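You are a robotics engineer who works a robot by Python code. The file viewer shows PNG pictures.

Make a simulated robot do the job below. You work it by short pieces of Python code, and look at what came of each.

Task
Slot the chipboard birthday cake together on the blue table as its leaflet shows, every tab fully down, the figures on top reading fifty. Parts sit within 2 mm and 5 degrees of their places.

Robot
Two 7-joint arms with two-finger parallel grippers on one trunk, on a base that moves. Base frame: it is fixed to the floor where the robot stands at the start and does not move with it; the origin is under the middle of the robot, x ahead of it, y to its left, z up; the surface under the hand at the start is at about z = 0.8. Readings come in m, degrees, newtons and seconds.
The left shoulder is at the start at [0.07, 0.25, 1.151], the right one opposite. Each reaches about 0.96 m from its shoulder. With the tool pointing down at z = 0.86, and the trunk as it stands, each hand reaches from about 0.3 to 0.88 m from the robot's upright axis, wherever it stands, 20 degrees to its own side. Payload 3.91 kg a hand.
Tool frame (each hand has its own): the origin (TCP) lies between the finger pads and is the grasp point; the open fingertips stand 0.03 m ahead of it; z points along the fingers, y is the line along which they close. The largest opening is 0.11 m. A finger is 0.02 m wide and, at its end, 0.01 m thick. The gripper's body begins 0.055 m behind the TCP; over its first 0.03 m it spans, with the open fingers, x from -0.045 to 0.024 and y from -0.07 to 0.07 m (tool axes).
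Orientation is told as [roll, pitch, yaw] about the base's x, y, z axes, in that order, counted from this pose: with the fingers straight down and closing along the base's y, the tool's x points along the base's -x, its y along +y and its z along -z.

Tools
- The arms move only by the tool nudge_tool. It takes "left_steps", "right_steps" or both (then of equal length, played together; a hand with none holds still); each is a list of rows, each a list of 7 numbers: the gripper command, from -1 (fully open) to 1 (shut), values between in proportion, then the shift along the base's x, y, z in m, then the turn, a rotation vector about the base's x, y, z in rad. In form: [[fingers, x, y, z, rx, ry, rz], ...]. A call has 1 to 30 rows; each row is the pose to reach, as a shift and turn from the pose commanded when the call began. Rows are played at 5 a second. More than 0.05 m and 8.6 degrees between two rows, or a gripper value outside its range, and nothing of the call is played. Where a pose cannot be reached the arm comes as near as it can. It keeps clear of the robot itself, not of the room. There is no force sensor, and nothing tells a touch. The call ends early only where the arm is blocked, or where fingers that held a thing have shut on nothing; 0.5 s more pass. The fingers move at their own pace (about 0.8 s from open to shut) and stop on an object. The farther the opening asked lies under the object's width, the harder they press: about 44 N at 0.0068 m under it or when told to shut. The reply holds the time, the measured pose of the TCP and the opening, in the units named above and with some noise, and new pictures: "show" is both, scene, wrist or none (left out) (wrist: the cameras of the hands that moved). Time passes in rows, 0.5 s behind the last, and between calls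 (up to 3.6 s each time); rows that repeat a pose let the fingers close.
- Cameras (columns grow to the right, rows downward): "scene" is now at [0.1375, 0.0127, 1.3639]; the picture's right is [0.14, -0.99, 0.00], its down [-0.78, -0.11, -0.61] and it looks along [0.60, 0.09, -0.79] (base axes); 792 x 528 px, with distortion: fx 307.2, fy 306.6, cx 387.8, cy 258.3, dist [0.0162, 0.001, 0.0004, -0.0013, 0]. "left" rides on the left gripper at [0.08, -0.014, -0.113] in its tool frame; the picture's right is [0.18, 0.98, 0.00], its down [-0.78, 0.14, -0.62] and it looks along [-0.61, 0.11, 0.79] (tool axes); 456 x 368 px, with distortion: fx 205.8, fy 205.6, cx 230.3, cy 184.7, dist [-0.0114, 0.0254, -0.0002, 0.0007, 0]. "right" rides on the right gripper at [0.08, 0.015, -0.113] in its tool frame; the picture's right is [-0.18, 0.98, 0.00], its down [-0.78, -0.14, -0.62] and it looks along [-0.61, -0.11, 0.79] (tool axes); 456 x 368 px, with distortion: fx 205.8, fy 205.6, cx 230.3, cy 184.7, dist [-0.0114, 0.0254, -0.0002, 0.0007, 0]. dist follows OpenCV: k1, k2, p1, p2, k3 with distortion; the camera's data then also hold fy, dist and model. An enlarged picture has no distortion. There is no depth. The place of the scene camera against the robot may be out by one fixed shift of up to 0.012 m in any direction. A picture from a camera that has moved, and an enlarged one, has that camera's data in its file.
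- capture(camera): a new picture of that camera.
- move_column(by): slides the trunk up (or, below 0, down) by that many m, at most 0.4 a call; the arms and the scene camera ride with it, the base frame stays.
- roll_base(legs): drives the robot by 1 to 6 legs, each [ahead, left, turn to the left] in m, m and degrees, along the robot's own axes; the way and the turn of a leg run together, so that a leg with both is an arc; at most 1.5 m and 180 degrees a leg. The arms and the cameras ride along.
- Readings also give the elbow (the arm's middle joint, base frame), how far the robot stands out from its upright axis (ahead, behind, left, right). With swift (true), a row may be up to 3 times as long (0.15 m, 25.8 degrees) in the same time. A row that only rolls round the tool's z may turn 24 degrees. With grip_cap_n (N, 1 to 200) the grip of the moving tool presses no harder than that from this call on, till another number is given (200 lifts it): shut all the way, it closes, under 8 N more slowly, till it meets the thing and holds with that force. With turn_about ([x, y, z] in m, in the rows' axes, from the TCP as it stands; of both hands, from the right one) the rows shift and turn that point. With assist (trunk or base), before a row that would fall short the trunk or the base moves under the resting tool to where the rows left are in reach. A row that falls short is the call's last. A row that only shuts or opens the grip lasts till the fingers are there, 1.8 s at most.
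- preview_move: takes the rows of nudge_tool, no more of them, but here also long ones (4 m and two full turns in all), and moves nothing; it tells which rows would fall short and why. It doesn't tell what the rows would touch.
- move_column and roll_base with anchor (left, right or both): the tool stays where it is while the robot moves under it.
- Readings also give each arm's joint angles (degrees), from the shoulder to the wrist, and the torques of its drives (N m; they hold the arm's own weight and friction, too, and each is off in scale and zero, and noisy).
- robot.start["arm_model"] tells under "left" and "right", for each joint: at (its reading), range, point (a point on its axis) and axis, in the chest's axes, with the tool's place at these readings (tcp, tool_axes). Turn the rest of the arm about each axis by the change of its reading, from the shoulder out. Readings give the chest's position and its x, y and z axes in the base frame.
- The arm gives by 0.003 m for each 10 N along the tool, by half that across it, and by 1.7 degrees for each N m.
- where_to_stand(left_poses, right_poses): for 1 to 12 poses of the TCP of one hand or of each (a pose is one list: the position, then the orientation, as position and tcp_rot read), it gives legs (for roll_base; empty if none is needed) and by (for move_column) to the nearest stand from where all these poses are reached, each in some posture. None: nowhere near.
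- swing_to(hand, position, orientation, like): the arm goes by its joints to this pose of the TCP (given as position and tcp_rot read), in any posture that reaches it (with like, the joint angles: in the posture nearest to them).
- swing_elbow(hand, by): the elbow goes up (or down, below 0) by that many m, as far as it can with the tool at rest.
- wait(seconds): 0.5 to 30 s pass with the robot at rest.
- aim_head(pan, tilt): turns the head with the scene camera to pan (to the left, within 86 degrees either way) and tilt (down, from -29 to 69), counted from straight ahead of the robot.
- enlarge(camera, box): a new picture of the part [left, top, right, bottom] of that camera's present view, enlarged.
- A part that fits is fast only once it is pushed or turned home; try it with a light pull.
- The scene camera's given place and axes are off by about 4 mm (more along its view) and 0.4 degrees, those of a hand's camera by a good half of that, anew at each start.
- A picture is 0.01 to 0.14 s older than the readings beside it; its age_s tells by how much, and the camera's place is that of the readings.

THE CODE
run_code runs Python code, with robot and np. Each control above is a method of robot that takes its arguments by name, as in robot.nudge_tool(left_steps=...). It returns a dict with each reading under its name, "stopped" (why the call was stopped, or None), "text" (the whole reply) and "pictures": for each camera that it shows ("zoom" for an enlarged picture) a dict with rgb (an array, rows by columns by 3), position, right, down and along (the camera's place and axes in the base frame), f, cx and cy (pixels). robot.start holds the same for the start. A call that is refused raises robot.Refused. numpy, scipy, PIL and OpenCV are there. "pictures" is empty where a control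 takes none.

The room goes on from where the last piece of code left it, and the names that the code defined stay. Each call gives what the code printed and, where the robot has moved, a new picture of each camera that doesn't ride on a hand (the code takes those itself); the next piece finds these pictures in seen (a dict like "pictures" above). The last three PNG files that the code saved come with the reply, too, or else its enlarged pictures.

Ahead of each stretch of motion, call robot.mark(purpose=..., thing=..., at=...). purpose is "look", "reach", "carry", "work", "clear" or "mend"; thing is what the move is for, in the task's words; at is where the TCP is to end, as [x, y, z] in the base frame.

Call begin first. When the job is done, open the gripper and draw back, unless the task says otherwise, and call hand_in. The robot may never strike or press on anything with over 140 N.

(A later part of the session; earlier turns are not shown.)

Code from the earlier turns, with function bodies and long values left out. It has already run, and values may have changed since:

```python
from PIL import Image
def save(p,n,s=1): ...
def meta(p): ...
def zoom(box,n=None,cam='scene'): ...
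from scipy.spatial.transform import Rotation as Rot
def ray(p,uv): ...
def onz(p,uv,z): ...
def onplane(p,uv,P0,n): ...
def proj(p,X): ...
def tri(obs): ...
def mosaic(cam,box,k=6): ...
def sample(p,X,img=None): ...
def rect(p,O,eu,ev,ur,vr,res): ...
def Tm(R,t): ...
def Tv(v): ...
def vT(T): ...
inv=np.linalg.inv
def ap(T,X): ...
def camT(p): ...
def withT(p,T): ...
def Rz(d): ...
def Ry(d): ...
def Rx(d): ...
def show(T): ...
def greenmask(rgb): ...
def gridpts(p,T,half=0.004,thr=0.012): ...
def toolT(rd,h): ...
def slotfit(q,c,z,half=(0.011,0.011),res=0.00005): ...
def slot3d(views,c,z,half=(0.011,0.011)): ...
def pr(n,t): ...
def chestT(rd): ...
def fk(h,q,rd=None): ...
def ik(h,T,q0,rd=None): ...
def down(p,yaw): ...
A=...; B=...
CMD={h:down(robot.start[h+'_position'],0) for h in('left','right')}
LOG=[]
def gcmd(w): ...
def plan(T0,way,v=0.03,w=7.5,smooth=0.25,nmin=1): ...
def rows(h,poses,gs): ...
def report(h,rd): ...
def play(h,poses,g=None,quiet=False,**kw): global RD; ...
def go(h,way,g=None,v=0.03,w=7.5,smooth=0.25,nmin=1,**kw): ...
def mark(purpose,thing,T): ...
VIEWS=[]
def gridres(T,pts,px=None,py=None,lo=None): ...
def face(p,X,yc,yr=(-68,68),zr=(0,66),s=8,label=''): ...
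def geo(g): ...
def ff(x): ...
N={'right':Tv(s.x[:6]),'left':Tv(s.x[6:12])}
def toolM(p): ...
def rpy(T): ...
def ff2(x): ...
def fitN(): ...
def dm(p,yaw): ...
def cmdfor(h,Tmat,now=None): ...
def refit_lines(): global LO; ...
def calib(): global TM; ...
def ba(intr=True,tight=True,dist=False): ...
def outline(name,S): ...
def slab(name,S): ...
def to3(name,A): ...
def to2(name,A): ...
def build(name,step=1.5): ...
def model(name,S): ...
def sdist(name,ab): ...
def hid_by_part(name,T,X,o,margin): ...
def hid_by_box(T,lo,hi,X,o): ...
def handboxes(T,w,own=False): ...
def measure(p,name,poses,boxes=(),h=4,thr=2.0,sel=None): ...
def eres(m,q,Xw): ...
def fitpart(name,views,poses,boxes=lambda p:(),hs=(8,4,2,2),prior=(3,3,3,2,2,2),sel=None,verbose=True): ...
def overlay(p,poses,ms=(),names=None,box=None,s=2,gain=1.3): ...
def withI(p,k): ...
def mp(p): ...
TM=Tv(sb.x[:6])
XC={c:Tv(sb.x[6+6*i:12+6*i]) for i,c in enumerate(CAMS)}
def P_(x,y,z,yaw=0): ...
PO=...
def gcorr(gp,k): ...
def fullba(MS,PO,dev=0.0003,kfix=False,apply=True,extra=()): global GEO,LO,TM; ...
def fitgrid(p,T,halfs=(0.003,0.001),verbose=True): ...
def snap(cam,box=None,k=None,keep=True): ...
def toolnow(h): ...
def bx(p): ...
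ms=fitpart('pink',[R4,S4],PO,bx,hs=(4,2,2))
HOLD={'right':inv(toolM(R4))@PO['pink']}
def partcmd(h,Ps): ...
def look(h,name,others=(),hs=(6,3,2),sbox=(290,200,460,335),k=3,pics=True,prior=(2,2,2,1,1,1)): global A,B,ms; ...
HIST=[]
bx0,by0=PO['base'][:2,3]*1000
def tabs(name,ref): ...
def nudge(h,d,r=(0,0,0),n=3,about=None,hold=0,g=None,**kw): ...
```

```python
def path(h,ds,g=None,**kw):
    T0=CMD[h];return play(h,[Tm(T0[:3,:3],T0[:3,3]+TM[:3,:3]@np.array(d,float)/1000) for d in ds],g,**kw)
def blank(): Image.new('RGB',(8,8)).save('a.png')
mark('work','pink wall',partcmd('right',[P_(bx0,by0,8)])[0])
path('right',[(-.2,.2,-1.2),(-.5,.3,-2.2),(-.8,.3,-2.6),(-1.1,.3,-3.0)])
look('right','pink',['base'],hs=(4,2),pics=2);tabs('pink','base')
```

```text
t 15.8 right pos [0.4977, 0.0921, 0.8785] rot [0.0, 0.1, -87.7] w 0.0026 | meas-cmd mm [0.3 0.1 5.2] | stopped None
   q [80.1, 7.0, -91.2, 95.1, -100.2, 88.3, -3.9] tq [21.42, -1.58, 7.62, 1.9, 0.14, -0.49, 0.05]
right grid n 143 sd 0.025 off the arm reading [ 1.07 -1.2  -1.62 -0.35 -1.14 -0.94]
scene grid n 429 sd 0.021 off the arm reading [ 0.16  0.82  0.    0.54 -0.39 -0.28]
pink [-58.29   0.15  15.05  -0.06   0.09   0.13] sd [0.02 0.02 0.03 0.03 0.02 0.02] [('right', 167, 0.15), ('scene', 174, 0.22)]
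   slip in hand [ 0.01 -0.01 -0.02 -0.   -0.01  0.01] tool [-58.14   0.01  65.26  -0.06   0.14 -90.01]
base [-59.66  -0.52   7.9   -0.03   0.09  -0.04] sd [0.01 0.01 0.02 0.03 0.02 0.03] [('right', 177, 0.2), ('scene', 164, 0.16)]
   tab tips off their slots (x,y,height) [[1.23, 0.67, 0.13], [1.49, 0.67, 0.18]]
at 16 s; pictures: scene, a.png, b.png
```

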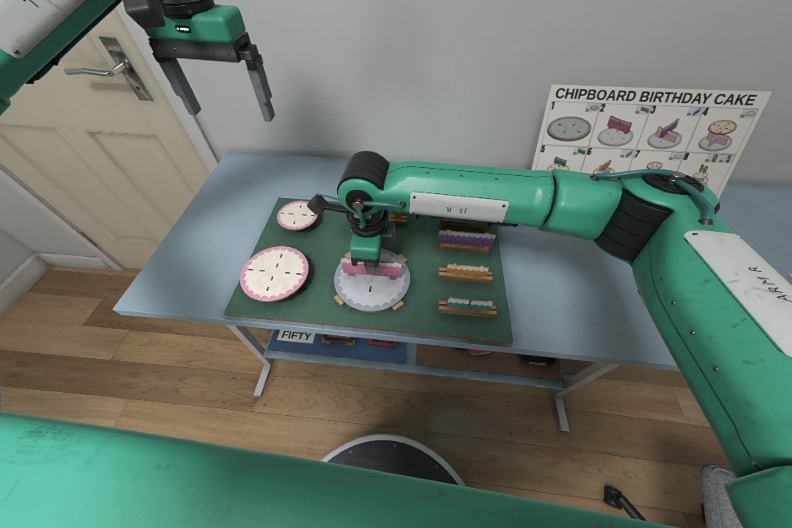

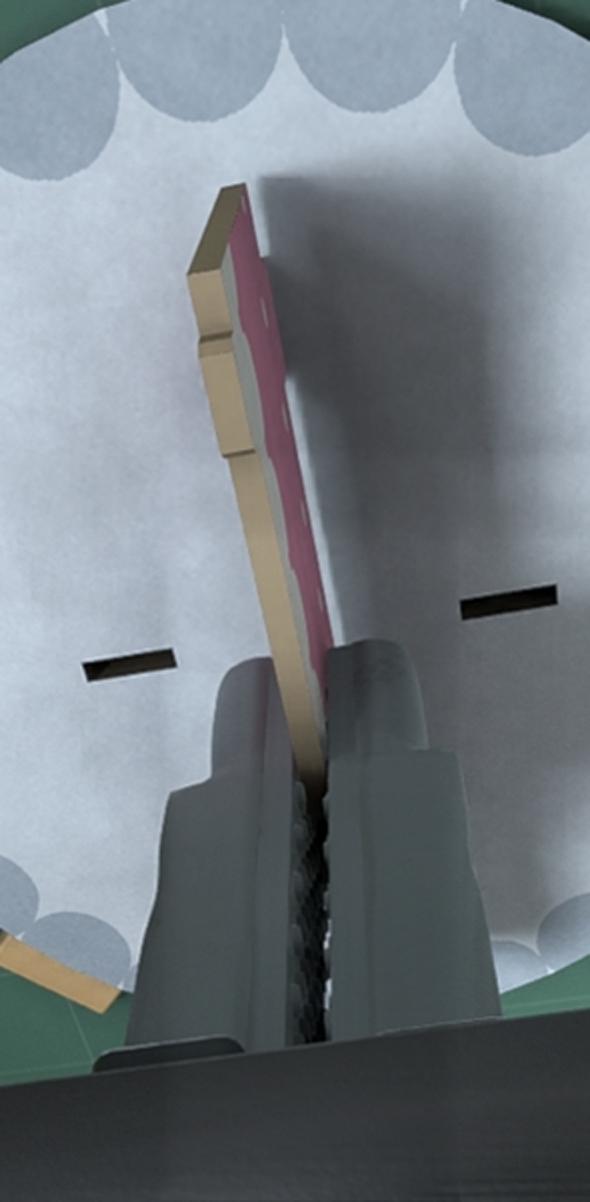

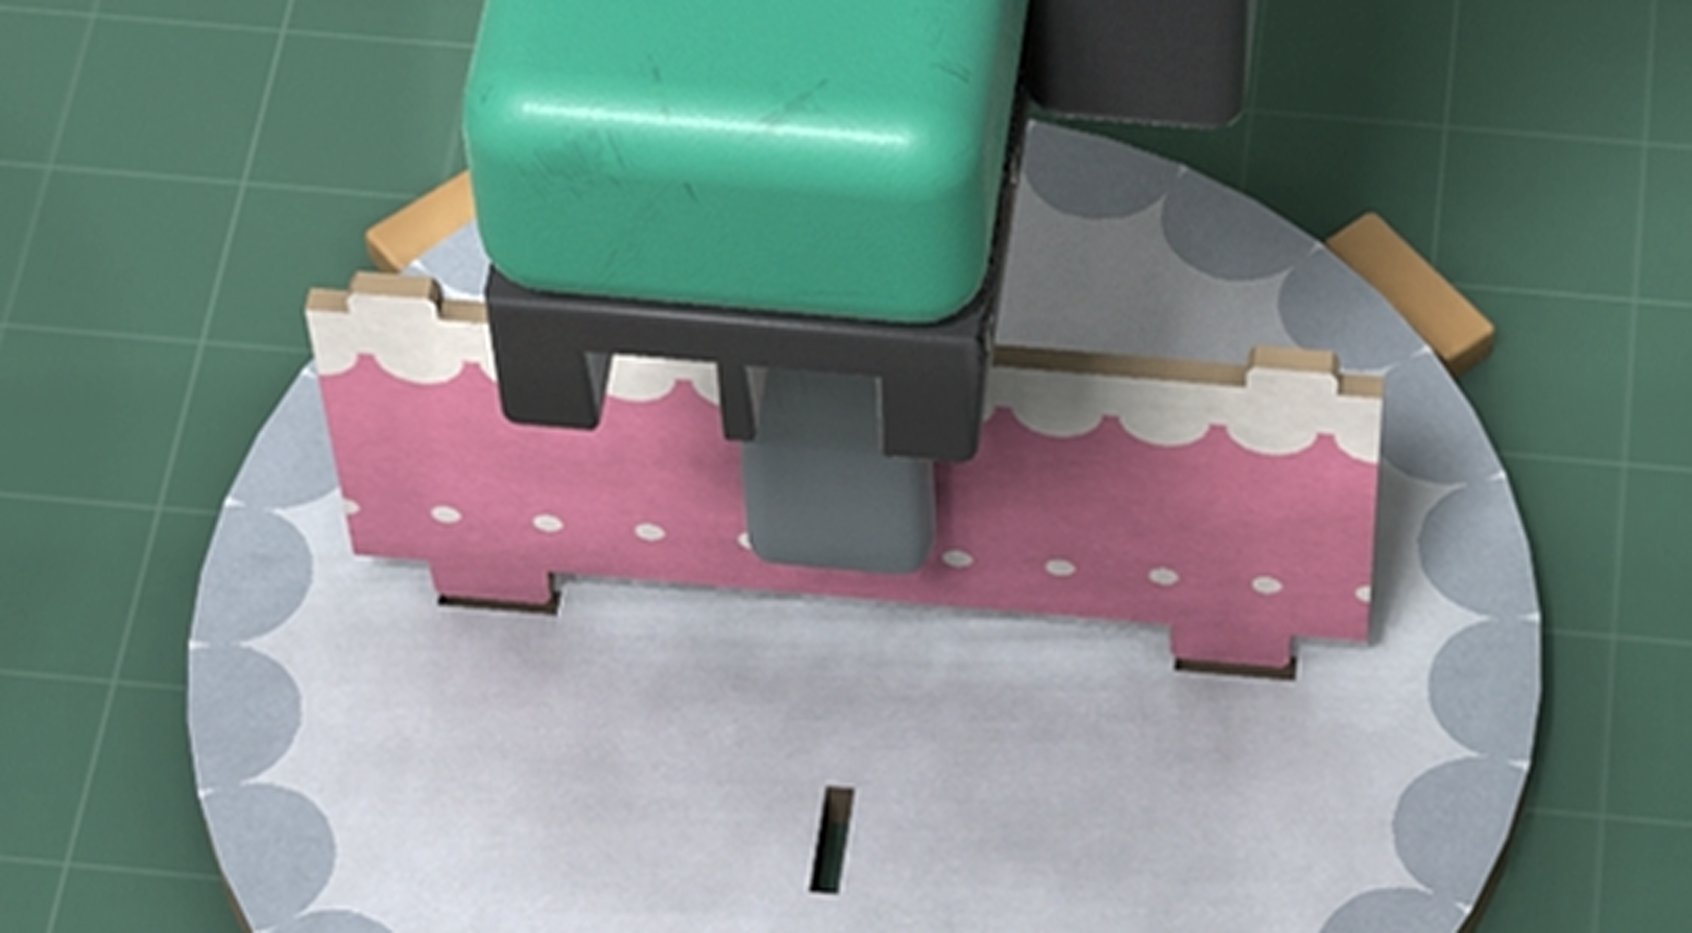

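```python
nudge('right',[-2.0,-.7,0],n=6)
look('right','pink',['base'],hs=(4,2),pics=0);tabs('pink','base');blank()
```

```text
t 17.2 right pos [0.4959, 0.0892, 0.8747] rot [0.1, 0.1, -87.9] w 0.0026 | meas-cmd mm [ 0.5 -2.   1.4] | stopped None
   q [80.0, 7.3, -91.4, 95.9, -100.6, 88.1, -3.2] tq [22.58, -0.39, 8.58, 2.14, 0.44, 0.08, 0.13]
right grid n 143 sd 0.026 off the arm reading [ 1.52 -1.1  -0.4   0.15 -1.3  -1.52]
scene grid n 426 sd 0.022 off the arm reading [ 0.12  0.72  0.04  0.43 -0.44 -0.24]
pink [-60.66  -0.67  12.84  -0.01  -0.19   0.01] sd [0.02 0.02 0.03 0.03 0.02 0.02] [('right', 170, 0.19), ('scene', 109, 0.17)]
   slip in hand [ 0.09  0.02  0.01  0.05 -0.09  0.04] tool [-60.78  -0.84  63.03   0.14   0.13 -90.17]
base [-60.37  -0.66   7.89  -0.03   0.11  -0.09] sd [0.01 0.01 0.02 0.03 0.02 0.03] [('right', 188, 0.23), ('scene', 140, 0.19)]
   tab tips off their slots (x,y,height) [[-0.35, -0.02, -2.04], [-0.18, -0.02, -2.06]]
at 17 s; pictures: scene, a.png
```

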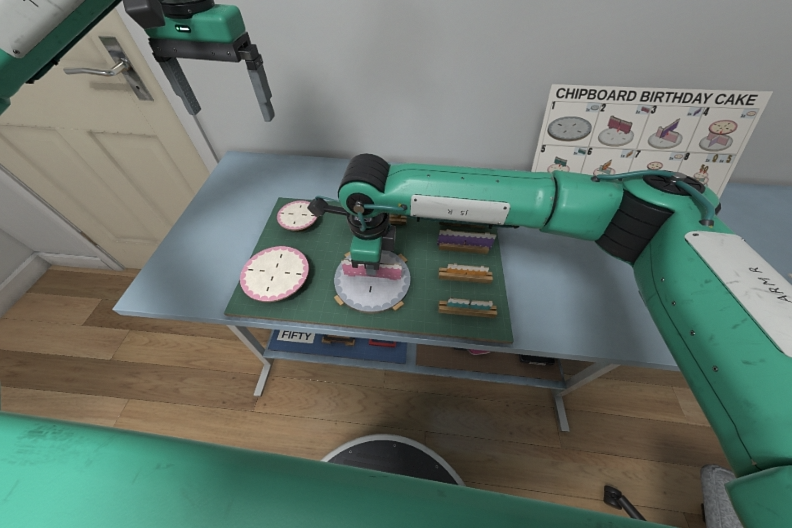

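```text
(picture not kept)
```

```python
path('right',[(.4,0,-2),(.6,0,-4.5),(.6,0,-7),(.6,0,-9)])
look('right','pink',['base'],hs=(4,2),pics=2);tabs('pink','base')
```

```text
t 18.2 right pos [0.4957, 0.0911, 0.8694] rot [0.4, 0.3, -87.9] w 0.0026 | meas-cmd mm [-0.3 -0.1  5.1] | stopped None
   q [79.6, 7.2, -91.8, 95.6, -101.1, 87.7, -3.3] tq [18.97, -0.22, 5.44, 1.96, 0.46, 0.11, -0.02]
right grid n 136 sd 0.024 off the arm reading [ 0.81 -2.08 -1.57  0.35 -1.23 -1.19]
scene grid n 421 sd 0.022 off the arm reading [ 0.21  0.67  0.1   0.34 -0.48 -0.19]
pink [-60.64  -0.78   8.08   0.01  -0.46  -0.  ] sd [0.02 0.02 0.03 0.03 0.02 0.02] [('right', 156, 0.17), ('scene', 106, 0.18)]
   slip in hand [ 0.01 -0.    0.02 -0.01 -0.04  0.01] tool [-60.97  -0.97  58.26   0.37   0.17 -90.2 ]
base [-60.38  -0.65   7.89  -0.01   0.11  -0.07] sd [0.01 0.01 0.02 0.03 0.02 0.02] [('right', 186, 0.2), ('scene', 143, 0.18)]
   tab tips off their slots (x,y,height) [[-0.24, -0.13, -6.8], [-0.14, -0.13, -6.83]]
at 18 s; pictures: scene, a.png, b.png
```

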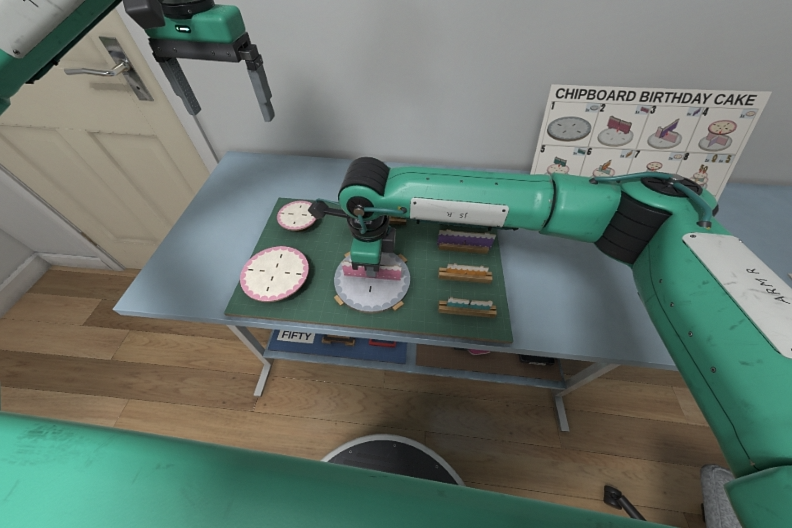

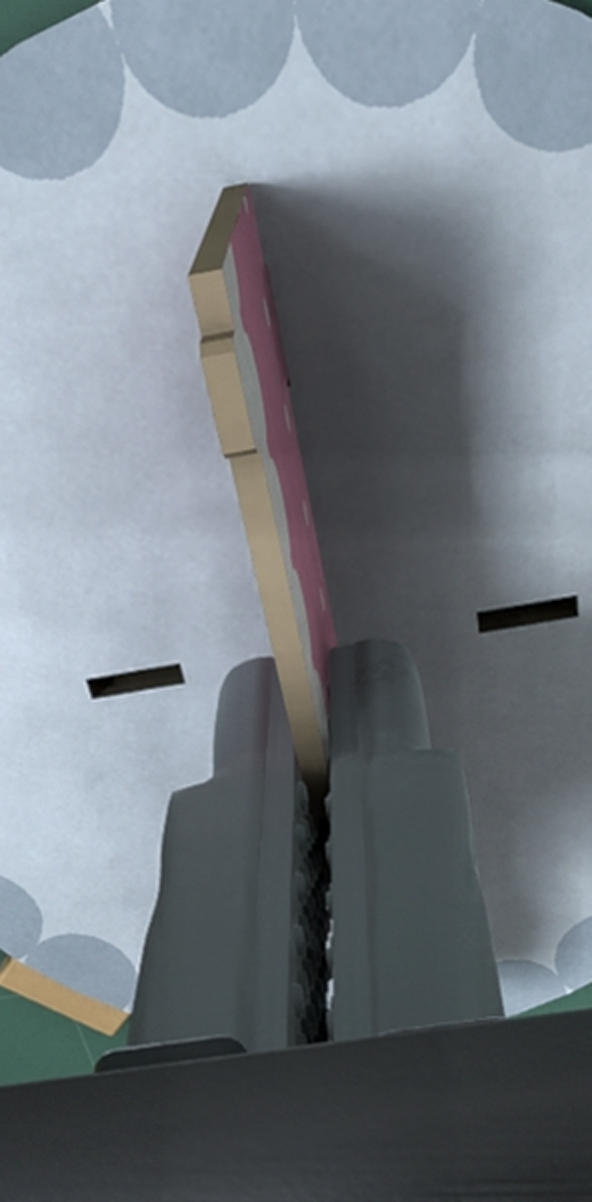

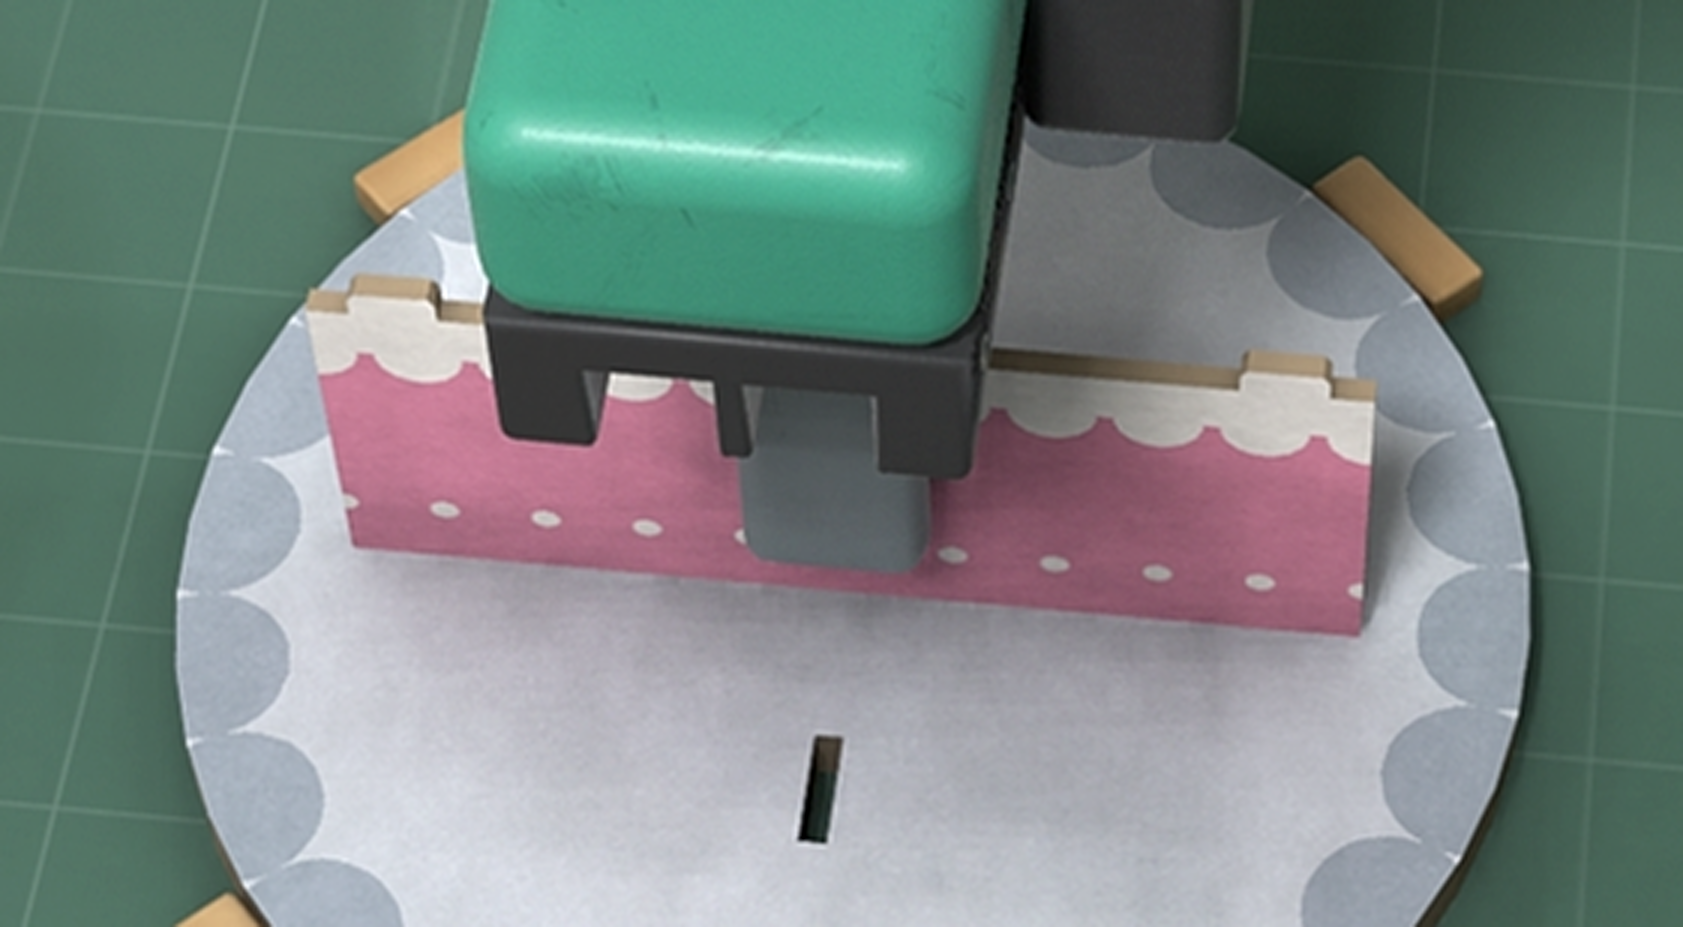

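```python
path('right',[(.4,0,3),(.6,0,5.4),(.6,0,5.4)])
look('right','pink',['base'],hs=(4,2),pics=0);tabs('pink','base');blank()
```

```text
t 19.2 right pos [0.4964, 0.0909, 0.8701] rot [0.3, 0.2, -87.9] w 0.0026 | meas-cmd mm [-0.2 -0.3  0.4] | stopped None
   q [79.7, 7.3, -91.7, 95.7, -100.9, 87.8, -3.3] tq [23.42, -1.24, 9.78, 2.0, 0.51, 0.03, 0.0]
right grid n 138 sd 0.024 off the arm reading [ 0.98 -1.43 -1.15 -0.15  0.06  0.62]
scene grid n 425 sd 0.021 off the arm reading [ 0.14  0.73 -0.    0.45 -0.4  -0.23]
pink [-60.65  -0.56   8.63   0.02  -0.29   0.  ] sd [0.02 0.02 0.03 0.04 0.02 0.02] [('right', 158, 0.18), ('scene', 106, 0.18)]
   slip in hand [-0.03 -0.   -0.02  0.    0.04  0.01] tool [-60.84  -0.75  58.83   0.25   0.18 -90.2 ]
base [-60.38  -0.66   7.9   -0.02   0.11  -0.07] sd [0.01 0.01 0.02 0.03 0.02 0.02] [('right', 185, 0.19), ('scene', 143, 0.19)]
   tab tips off their slots (x,y,height) [[-0.27, 0.11, -6.23], [-0.17, 0.11, -6.3]]
at 19 s; pictures: scene, a.png
```

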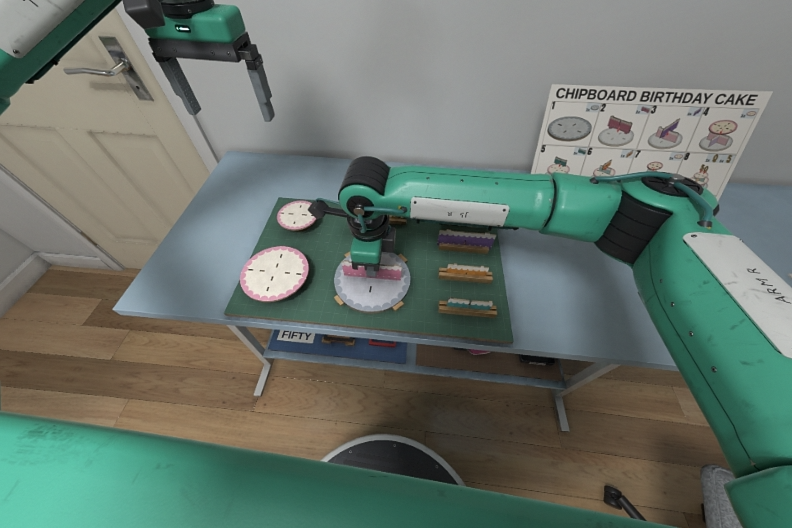

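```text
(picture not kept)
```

```python
path('right',[(.3,0,-3),(.5,0,-6),(.5,0,-9),(.5,0,-10)])
look('right','pink',['base'],hs=(4,2),pics=0);tabs('pink','base');blank()
```

```text
t 20.3 right pos [0.4959, 0.0907, 0.8699] rot [0.3, 0.2, -87.9] w 0.0026 | meas-cmd mm [-1.2 -0.5 10.2] | stopped None
   q [79.6, 7.2, -91.8, 95.3, -100.9, 87.7, -3.7] tq [15.27, 1.79, 1.87, 0.35, -0.13, -0.03, -0.05]
right grid n 138 sd 0.025 off the arm reading [ 0.31 -0.99 -1.56 -0.87 -0.18  0.22]
scene grid n 426 sd 0.020 off the arm reading [ 0.27  0.72 -0.03  0.47 -0.5  -0.2 ]
pink [-60.62  -0.57   8.05   0.01  -0.26  -0.  ] sd [0.02 0.02 0.03 0.03 0.02 0.02] [('right', 154, 0.2), ('scene', 106, 0.16)]
   slip in hand [-0.03  0.    0.02 -0.02  0.03 -0.05] tool [-60.78  -0.77  58.23   0.24   0.18 -90.15]
base [-60.37  -0.65   7.89  -0.02   0.11  -0.06] sd [0.01 0.01 0.02 0.03 0.02 0.02] [('right', 185, 0.17), ('scene', 143, 0.19)]
   tab tips off their slots (x,y,height) [[-0.25, 0.09, -6.82], [-0.16, 0.09, -6.86]]
at 20 s; pictures: scene, a.png
```

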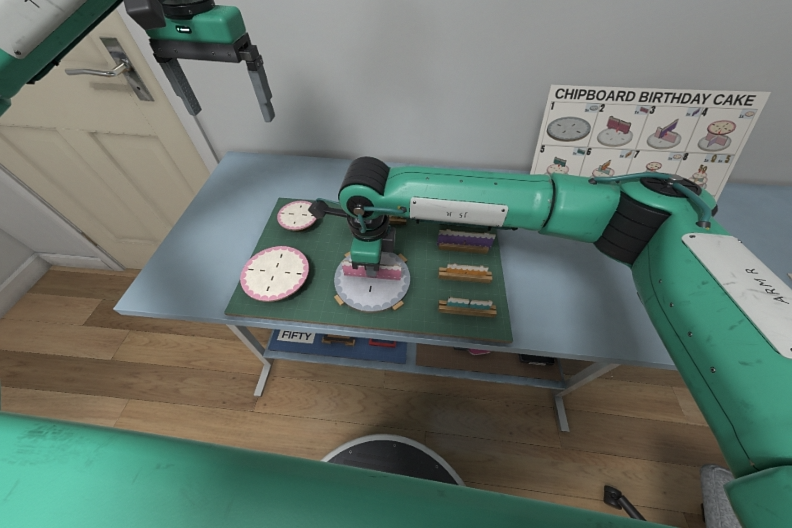

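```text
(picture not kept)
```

```python
path('right',[(0,0,5),(0,0,9),(0,0,10.2)])
look('right','pink',['base'],hs=(4,2),pics=0);tabs('pink','base');blank()
```

```text
t 21.3 right pos [0.4969, 0.0899, 0.8709] rot [0.0, 0.1, -87.9] w 0.0026 | meas-cmd mm [-0.2 -1.3  1. ] | stopped None
   q [79.8, 7.3, -91.6, 95.4, -100.6, 87.8, -3.7] tq [23.33, -0.35, 9.35, 1.36, -0.1, 0.02, 0.03]
right grid n 139 sd 0.025 off the arm reading [ 1.14 -0.44 -0.54 -0.48 -0.57 -1.85]
scene grid n 428 sd 0.021 off the arm reading [ 0.07  0.72  0.06  0.41 -0.41 -0.29]
pink [-59.42  -0.89   9.62   0.01  -0.05  -0.03] sd [0.02 0.02 0.03 0.03 0.02 0.02] [('right', 158, 0.19), ('scene', 108, 0.19)]
   slip in hand [-0.01 -0.   -0.   -0.    0.03 -0.01] tool [-59.41  -1.09  59.79   0.06   0.18 -90.18]
base [-59.55  -0.68   7.89  -0.02   0.1   -0.03] sd [0.01 0.01 0.02 0.03 0.02 0.03] [('right', 178, 0.23), ('scene', 162, 0.17)]
   tab tips off their slots (x,y,height) [[0.15, -0.21, -5.26], [0.15, -0.21, -5.3]]
at 21 s; pictures: scene, a.png
```

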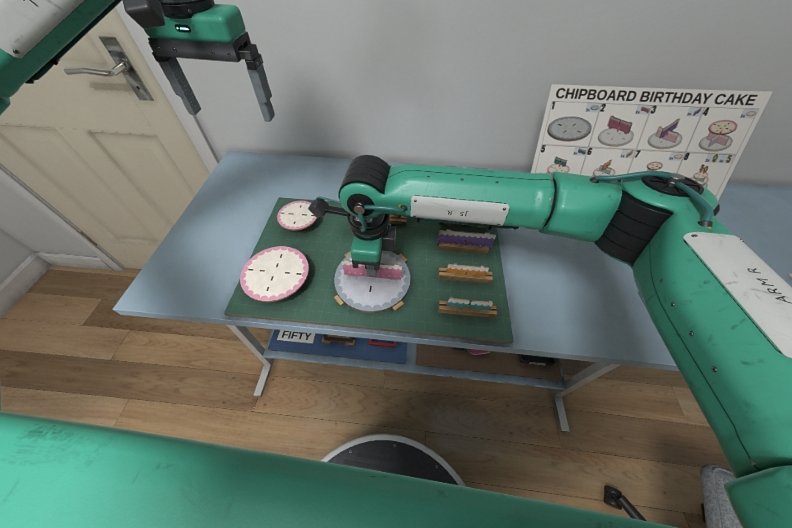

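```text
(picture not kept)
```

```python
path('right',[(0,0,-1.8),(0,0,-2.8)],quiet=True)
now=toolnow('right');x,y,z=now[:3,3]*1000
def rel(h,d): return Tm(CMD[h][:3,:3],CMD[h][:3,3]+TM[:3,:3]@np.array(d,float)/1000)
OFF={'right':np.array([.9,-1.1,2.3]),'left':np.zeros(3)}
def ab(h,Tmat):
    T=Tmat.copy();T[:3,3]-=OFF[h]/1000;return TM@T
up=rel('right',(0,0,46));mark('clear','pink wall',up)
ps=[CMD['right']]+plan(CMD['right'],[up],v=.03);play('right',ps,[gcmd(.022)]*len(ps))
Tg=ab('right',dm([45.28,-210.6,57],-90));mark('reach','purple wall',Tg)
go('right',[ab('right',dm([-10,-100,116],-90)),ab('right',dm([45.28,-210.6,116],-90)),Tg],v=[.035,.035,.02])
def survey(h,names,hs=(6,3,2)):
    global A,B,ms
    A=snap(h);B=snap('scene');ms=[]
    for n in names: ms+=fitpart(n,[A,B],PO,bx,hs=hs,prior=(1.5,1.5,1.5,1.5,1.5,1.5))
    print('tool',rpy(toolM(A)),'true-cmd',(rpy(toolM(A))-rpy(inv(TM)@CMD[h])).round(2))
PO['pink'][2,3]=.008
survey('right',['purple','pink','base']);save(A,'a.png')
```

```text
t 23.7 right pos [0.4962, 0.0927, 0.9134] rot [0.0, 0.0, -87.9] w 0.0221 | meas-cmd mm [-0.9  1.5  0.3] | stopped None
   q [82.8, 7.1, -88.9, 96.3, -97.3, 90.8, -3.0] tq [22.8, -0.69, 9.02, 0.78, -0.08, -0.07, 0.02]
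t 26.6 right pos [0.6098, -0.1176, 0.8713] rot [0.0, 0.0, -87.9] w 0.0221 | meas-cmd mm [-0.4 -3.   3.3] | stopped None
   q [79.9, 30.8, -88.9, 93.3, -99.0, 86.2, -29.3] tq [24.14, 1.91, 9.62, 1.35, -0.1, -0.07, -0.03]
right grid n 160 sd 0.024 off the arm reading [ 0.84 -1.18  0.21 -0.95 -0.16 -1.14]
scene grid n 539 sd 0.022 off the arm reading [ 0.05  0.71  0.1   0.43 -0.4  -0.26]
purple [  45.18 -195.56    7.03    0.06    0.04    0.01] sd [0.02 0.01 0.02 0.02 0.03 0.01] [('right', 238, 0.22), ('scene', 207, 0.09)]
pink [-60.06  -0.99   8.17   0.04   0.1   -0.02] sd [0.13 0.05 0.2  0.05 0.03 0.04] [('right', 0, 0), ('scene', 400, 0.12)]
base [-59.67  -0.93   7.77   0.02   0.01  -0.  ] sd [0.08 0.02 0.13 0.03 0.03 0.06] [('right', 0, 0), ('scene', 186, 0.13)]
tool [  44.92 -212.97   59.14    0.04    0.13  -90.18] true-cmd [ 0.54 -3.47  4.44  0.04  0.13 -0.18]
at 27 s; pictures: scene, a.png
```

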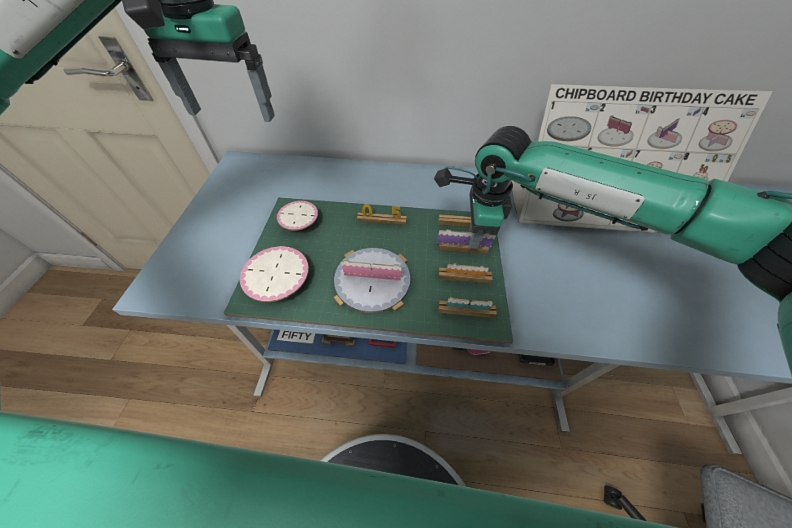

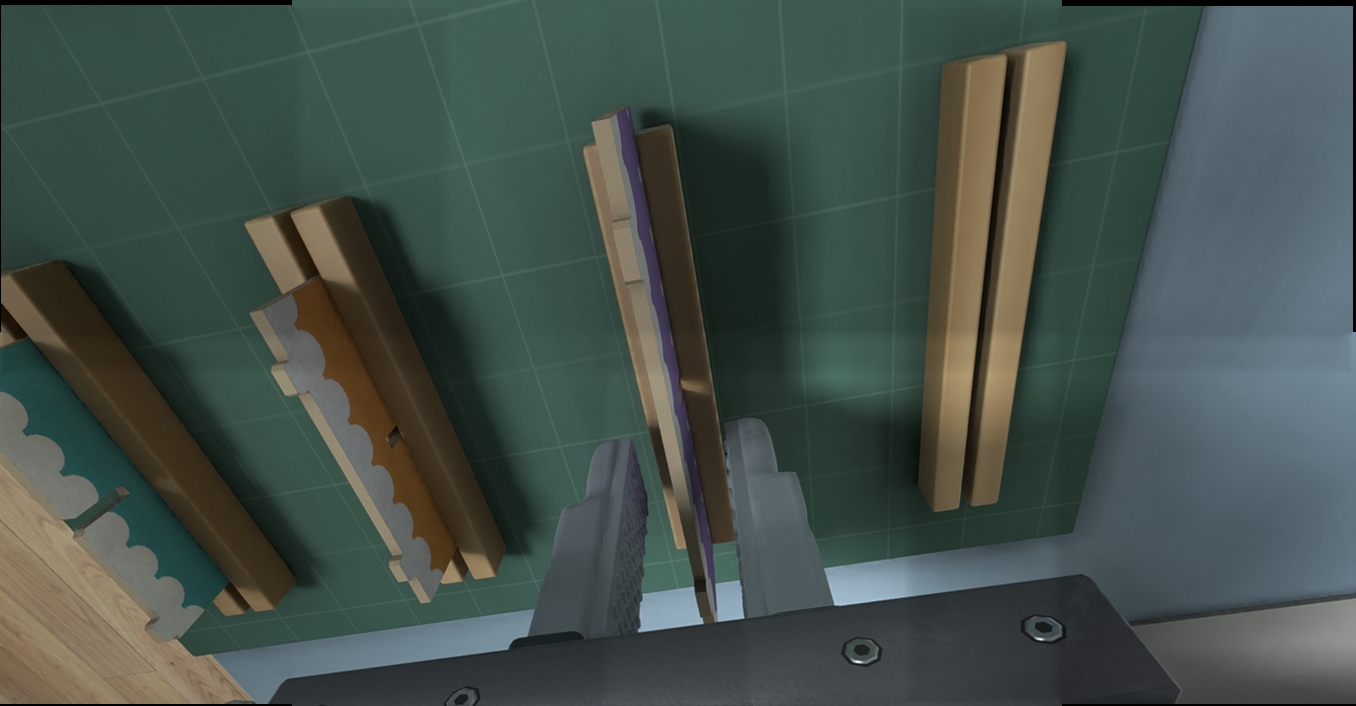

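```python
print(rpy(toolnow('right')))
play('right',[CMD['right']],[1])
survey('right',['purple'],hs=(4,2));HOLD['right']=inv(toolM(A))@PO['purple'];print(show(HOLD['right']));blank()
```

```text
[  44.92 -212.97   59.14    0.04    0.13  -90.18]
t 27.1 right pos [0.6098, -0.1181, 0.8714] rot [0.0, 0.0, -87.9] w 0.0022 | meas-cmd mm [-0.4 -3.5  3.4] | stopped None
   q [79.9, 30.8, -88.9, 93.4, -99.1, 86.2, -29.3] tq [24.06, 0.66, 8.79, 1.54, 0.07, -0.02, 0.08]
right grid n 169 sd 0.023 off the arm reading [ 0.98 -1.2   0.21 -0.87 -0.18 -1.41]
scene grid n 539 sd 0.021 off the arm reading [ 0.09  0.61  0.08  0.41 -0.49 -0.4 ]
purple [  45.09 -195.2     7.02    0.07   -0.28   -0.  ] sd [0.03 0.02 0.02 0.03 0.03 0.02] [('right', 157, 0.44), ('scene', 206, 0.08)]
tool [  44.95 -213.47   59.19    0.03    0.08  -90.14] true-cmd [ 0.57 -3.97  4.49  0.03  0.08 -0.14]
[ 18.2    0.06  52.19 127.3  126.99  -0.27]
at 27 s; pictures: scene, a.png
```

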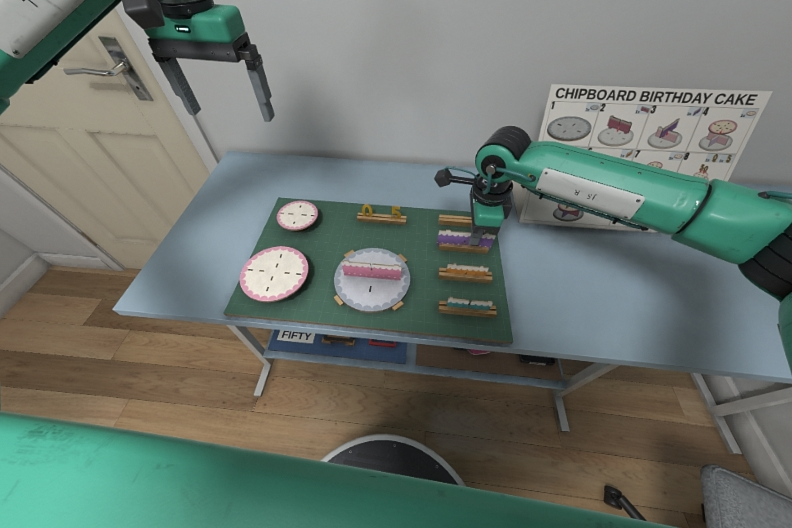

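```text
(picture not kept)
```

```python
bx0,by0=-59.75,-0.96
way=partcmd('right',[P_(45.2,-195.3,62),P_(20,-150,84,20),P_(bx0,by0,90,90),P_(bx0,by0,60,90)])
mark('carry','purple wall',partcmd('right',[P_(bx0,by0,8,90)])[0])
go('right',way,v=[.022,.032,.032,.015],w=8)
look('right','purple',['pink','base']);tabs('purple','base');print(show(inv(PO['pink']@P_(0,0,48))@PO['purple']))
```

```text
t 31.2 right pos [0.5149, 0.0955, 0.9223] rot [-0.2, 0.0, 2.2] w 0.0022 | meas-cmd mm [-0.6  1.   1.3] | stopped None
   q [84.9, 6.3, -89.5, 93.0, -95.4, 90.3, -95.6] tq [23.36, 0.07, 9.75, 0.47, -0.02, -0.13, -0.06]
right grid n 348 sd 0.036 off the arm reading [-0.24  0.47 -0.08  0.51  0.9  -0.35]
scene grid n 514 sd 0.022 off the arm reading [ 0.31  0.66  0.19  0.52 -0.72 -0.71]
purple [-60.     3.57  58.89  -0.13   0.21  90.07] sd [0.01 0.03 0.07 0.05 0.01 0.02] [('right', 227, 0.2), ('scene', 136, 0.15)]
   slip in hand [-0.18  0.02 -0.35  0.03  0.32 -0.09] tool [-41.75   3.83 111.43  -0.15   0.03   0.02]
pink [-59.95  -0.96   8.07   0.02   0.02  -0.07] sd [0.01 0.01 0.02 0.03 0.02 0.01] [('right', 391, 0.13), ('scene', 345, 0.16)]
base [-59.83  -0.94   7.97  -0.01   0.08   0.02] sd [0.01 0.01 0.03 0.03 0.02 0.03] [('right', 142, 0.21), ('scene', 159, 0.16)]
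   tab tips off their slots (x,y,height) [[-0.23, 4.45, 43.9], [-0.23, 4.51, 43.93]]
[-0.08  4.55  2.82 -0.16  0.2  90.14]
at 31 s; pictures: scene, a.png, b.png
```

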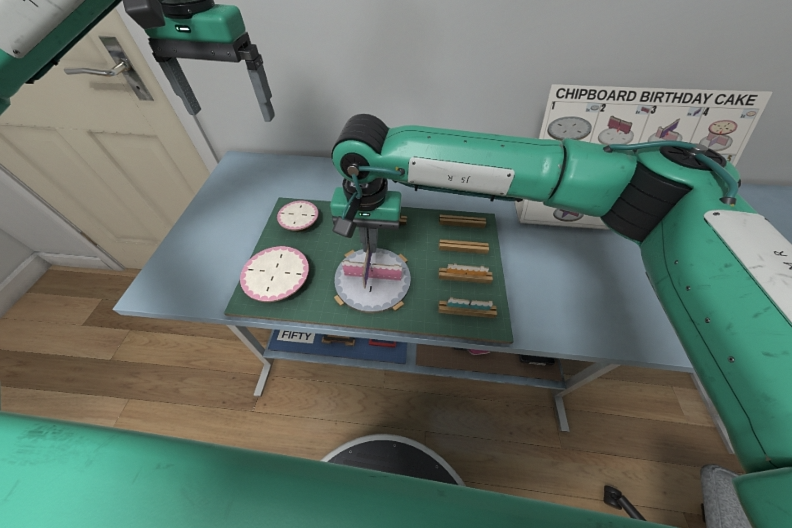

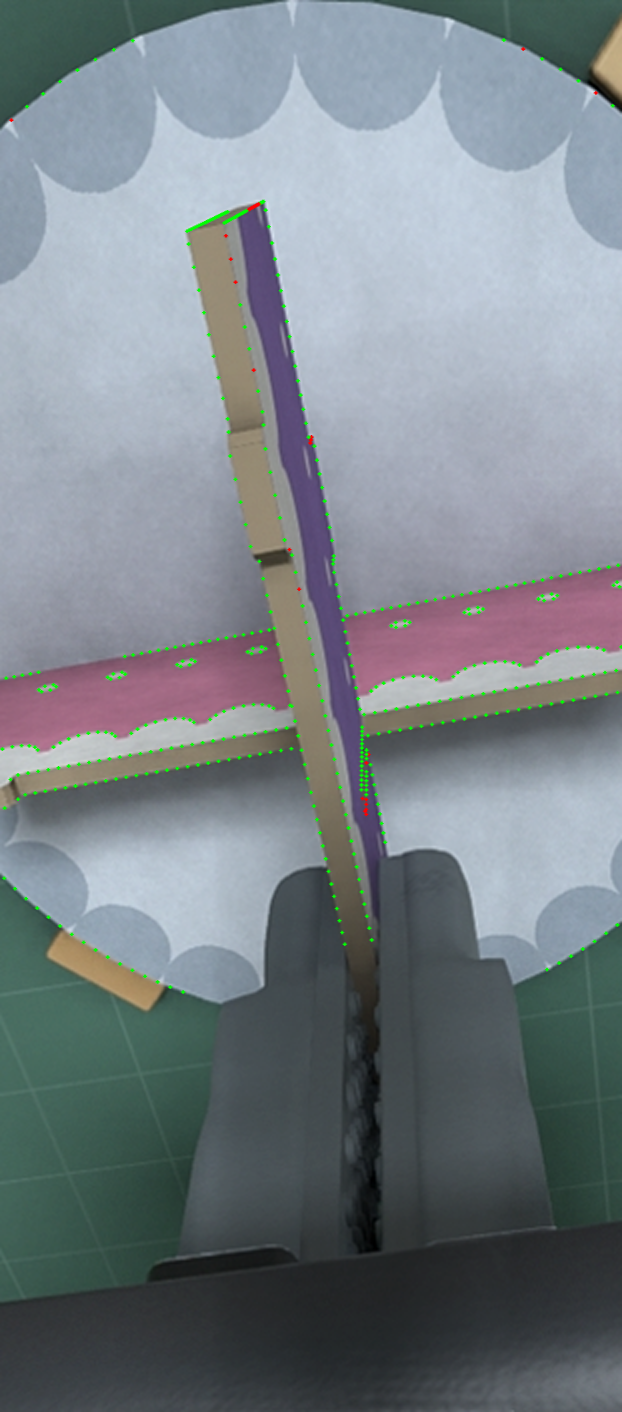

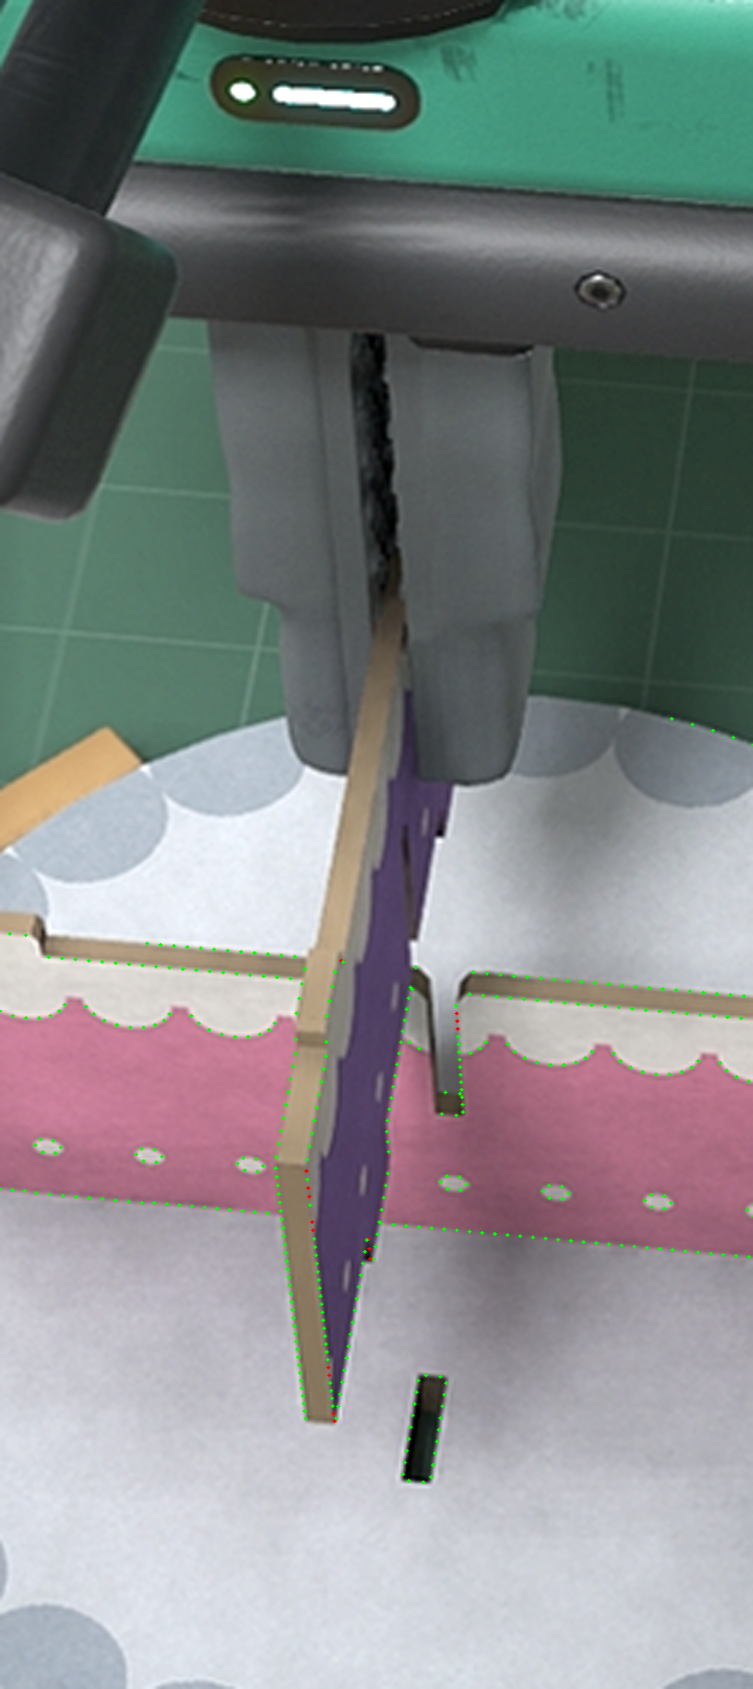

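```python
mark('work','purple wall',partcmd('right',[P_(bx0,by0,8,90)])[0])
path('right',[(0,-2.2,0),(.05,-4.0,-1),(.05,-4.1,-3),(.05,-4.1,-6),(.05,-4.1,-12),(.05,-4.1,-19),(.05,-4.1,-23),(.05,-4.1,-24)])
look('right','purple',['pink','base'],pics=0);tabs('purple','base');print(show(inv(PO['pink']@P_(0,0,48))@PO['purple']));blank()
def tc(): e=HIST[-1];print('   true-cmd',(rpy(e['tool'])-rpy(e['cmd'])).round(2))
tc()
```

```text
t 33.1 right pos [0.516, 0.0898, 0.8969] rot [-0.2, 0.0, 2.2] w 0.0022 | meas-cmd mm [ 0.3 -0.6 -0.1] | stopped None
   q [83.0, 7.0, -91.1, 92.9, -97.2, 88.5, -96.1] tq [23.13, -0.23, 9.52, 1.23, -0.15, -0.1, 0.09]
right grid n 266 sd 0.030 off the arm reading [-0.87  1.71  0.5  -0.37 -1.66 -1.16]
scene grid n 495 sd 0.020 off the arm reading [ 0.26  0.59  0.13  0.5  -0.66 -0.78]
purple [-58.62  -2.02  32.98  -0.06   0.23  90.05] sd [0.01 0.03 0.08 0.04 0.02 0.02] [('right', 210, 0.2), ('scene', 126, 0.19)]
   slip in hand [ 0.01  0.01 -0.07  0.02 -0.02  0.02] tool [-40.32  -1.79  85.57  -0.14   0.07  -0.02]
pink [-59.53  -1.02   8.    -0.04   1.53  -0.09] sd [0.02 0.02 0.04 0.03 0.03 0.02] [('right', 293, 0.19), ('scene', 155, 0.19)]
base [-59.83  -0.94   7.94  -0.     0.07  -0.05] sd [0.01 0.01 0.02 0.03 0.02 0.03] [('right', 160, 0.19), ('scene', 143, 0.24)]
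   tab tips off their slots (x,y,height) [[1.18, -1.15, 18.07], [1.18, -1.04, 18.02]]
[  0.25  -1.01 -23.01  -1.23  -1.01  90.14]
   true-cmd [ 1.75 -0.82  1.87  0.14  0.14 -0.02]
at 33 s; pictures: scene, a.png
```

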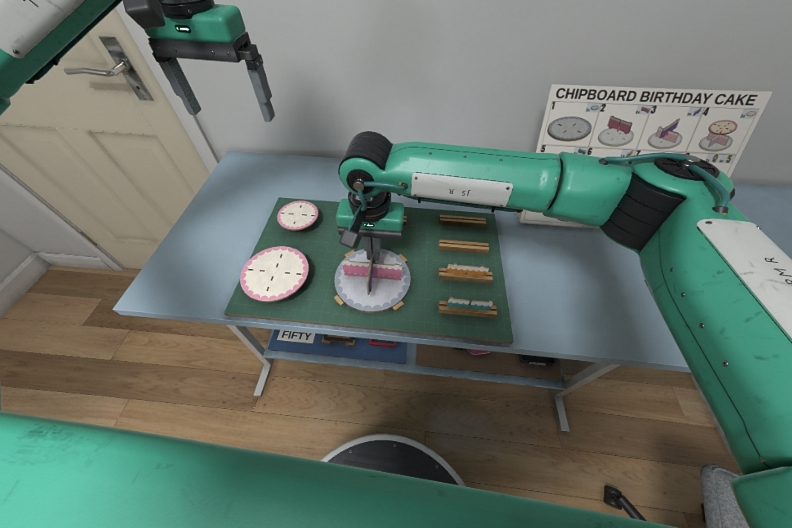

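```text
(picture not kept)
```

```python
path('right',[(-.7,.6,0),(-1.1,1.0,-.3),(-1.1,1.0,-2),(-1.1,1.0,-4.5)])
look('right','purple',['pink','base'],pics=0);tabs('purple','base');print(show(inv(PO['pink']@P_(0,0,48))@PO['purple']));blank();tc()
```

```text
t 34.4 right pos [0.5149, 0.091, 0.8922] rot [-0.2, 0.0, 2.2] w 0.0022 | meas-cmd mm [ 0.3 -0.3 -0.3] | stopped None
   q [82.7, 6.9, -91.4, 93.1, -97.6, 88.2, -95.8] tq [23.48, 0.04, 8.99, 1.17, -0.16, -0.09, 0.1]
right grid n 265 sd 0.034 off the arm reading [-0.92  0.65  0.89  0.86  2.38 -1.32]
scene grid n 492 sd 0.021 off the arm reading [ 0.28  0.59  0.12  0.47 -0.74 -0.76]
purple [-60.67  -0.96  28.72  -0.06   0.22  90.04] sd [0.02 0.03 0.09 0.05 0.02 0.02] [('right', 203, 0.2), ('scene', 124, 0.23)]
   slip in hand [-0.02 -0.01  0.01 -0.01  0.01 -0.02] tool [-42.38  -0.72  81.31  -0.13   0.07  -0.01]
pink [-60.18  -0.82   8.16   0.15   3.05   0.01] sd [0.03 0.03 0.07 0.06 0.02 0.03] [('right', 279, 0.5), ('scene', 115, 0.36)]
base [-59.82  -0.94   7.96   0.     0.07   0.02] sd [0.01 0.01 0.02 0.03 0.02 0.05] [('right', 138, 0.21), ('scene', 125, 0.19)]
   tab tips off their slots (x,y,height) [[-0.88, -0.06, 13.78], [-0.88, -0.03, 13.75]]
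[ -1.58  -0.08 -27.49  -2.58  -2.06  90.  ]
   true-cmd [ 0.79 -0.75  2.11  0.15  0.14 -0.01]
at 34 s; pictures: scene, a.png
```

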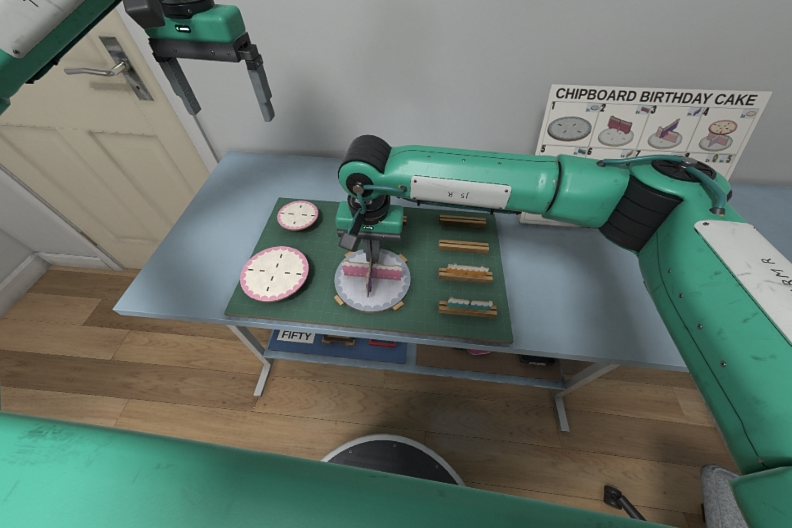

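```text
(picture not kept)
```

```python
PO['pink']=Tm(Ry(-1),[-.0599,-.00095,.00805]);fitpart('pink',[A,B],PO,bx,hs=(4,2,2))
path('right',[(.4,0,-3),(.6,0,-8),(.6,0,-12),(.6,0,-14.5),(.6,0,-16.2)])
PO['pink']=Tm(Ry(0),[-.0599,-.00095,.00805])
look('right','purple',['pink','base'],pics=0);tabs('purple','base');blank();tc()
```

```text
pink [-60.1   -0.78   8.05  -0.09  -0.59  -0.1 ] sd [0.01 0.01 0.03 0.03 0.01 0.01] [('right', 416, 0.15), ('scene', 136, 0.18)]
t 35.6 right pos [0.5147, 0.091, 0.8796] rot [-0.2, 0.0, 2.2] w 0.0022 | meas-cmd mm [-0.5 -0.4  3.3] | stopped None
   q [81.6, 6.7, -92.3, 92.4, -98.7, 87.2, -96.1] tq [23.35, -0.73, 9.28, 1.21, 0.03, -0.09, 0.01]
right grid n 223 sd 0.031 off the arm reading [-0.63  0.34  0.84  0.45  0.33 -0.3 ]
scene grid n 477 sd 0.019 off the arm reading [ 0.32  0.6   0.09  0.45 -0.77 -0.73]
purple [-59.66  -0.91  13.97  -0.09   0.25  90.02] sd [0.02 0.03 0.1  0.05 0.02 0.02] [('right', 174, 0.18), ('scene', 112, 0.19)]
   slip in hand [ 0.01  0.02  0.07  0.02 -0.01  0.  ] tool [-41.37  -0.65  66.49  -0.17   0.06  -0.03]
pink [-59.94  -0.96   8.06  -0.02   0.44   0.04] sd [0.01 0.01 0.03 0.03 0.02 0.01] [('right', 403, 0.12), ('scene', 82, 0.12)]
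base [-59.82  -1.14   7.96  -0.01   0.07  -0.21] sd [0.01 0.01 0.02 0.03 0.02 0.03] [('right', 140, 0.23), ('scene', 127, 0.22)]
   tab tips off their slots (x,y,height) [[0.14, 0.09, -0.97], [0.14, 0.33, -1.01]]
   true-cmd [ 1.2  -0.68  3.49  0.11  0.13 -0.03]
at 36 s; pictures: scene, a.png
```

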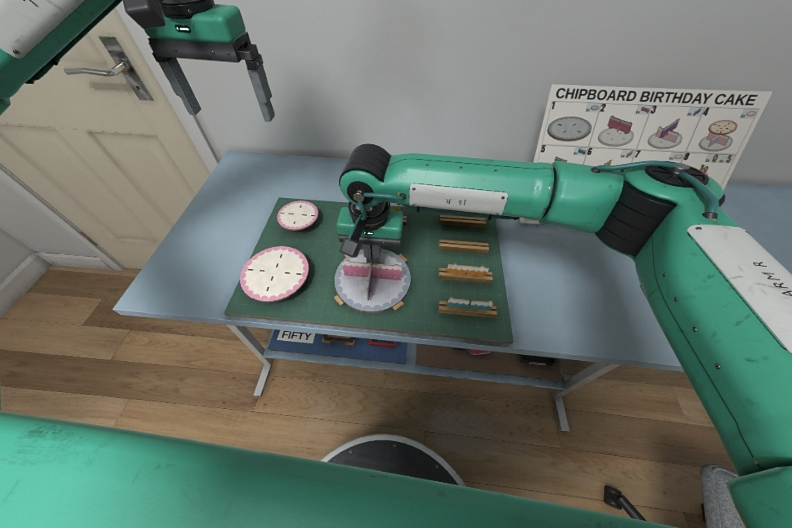

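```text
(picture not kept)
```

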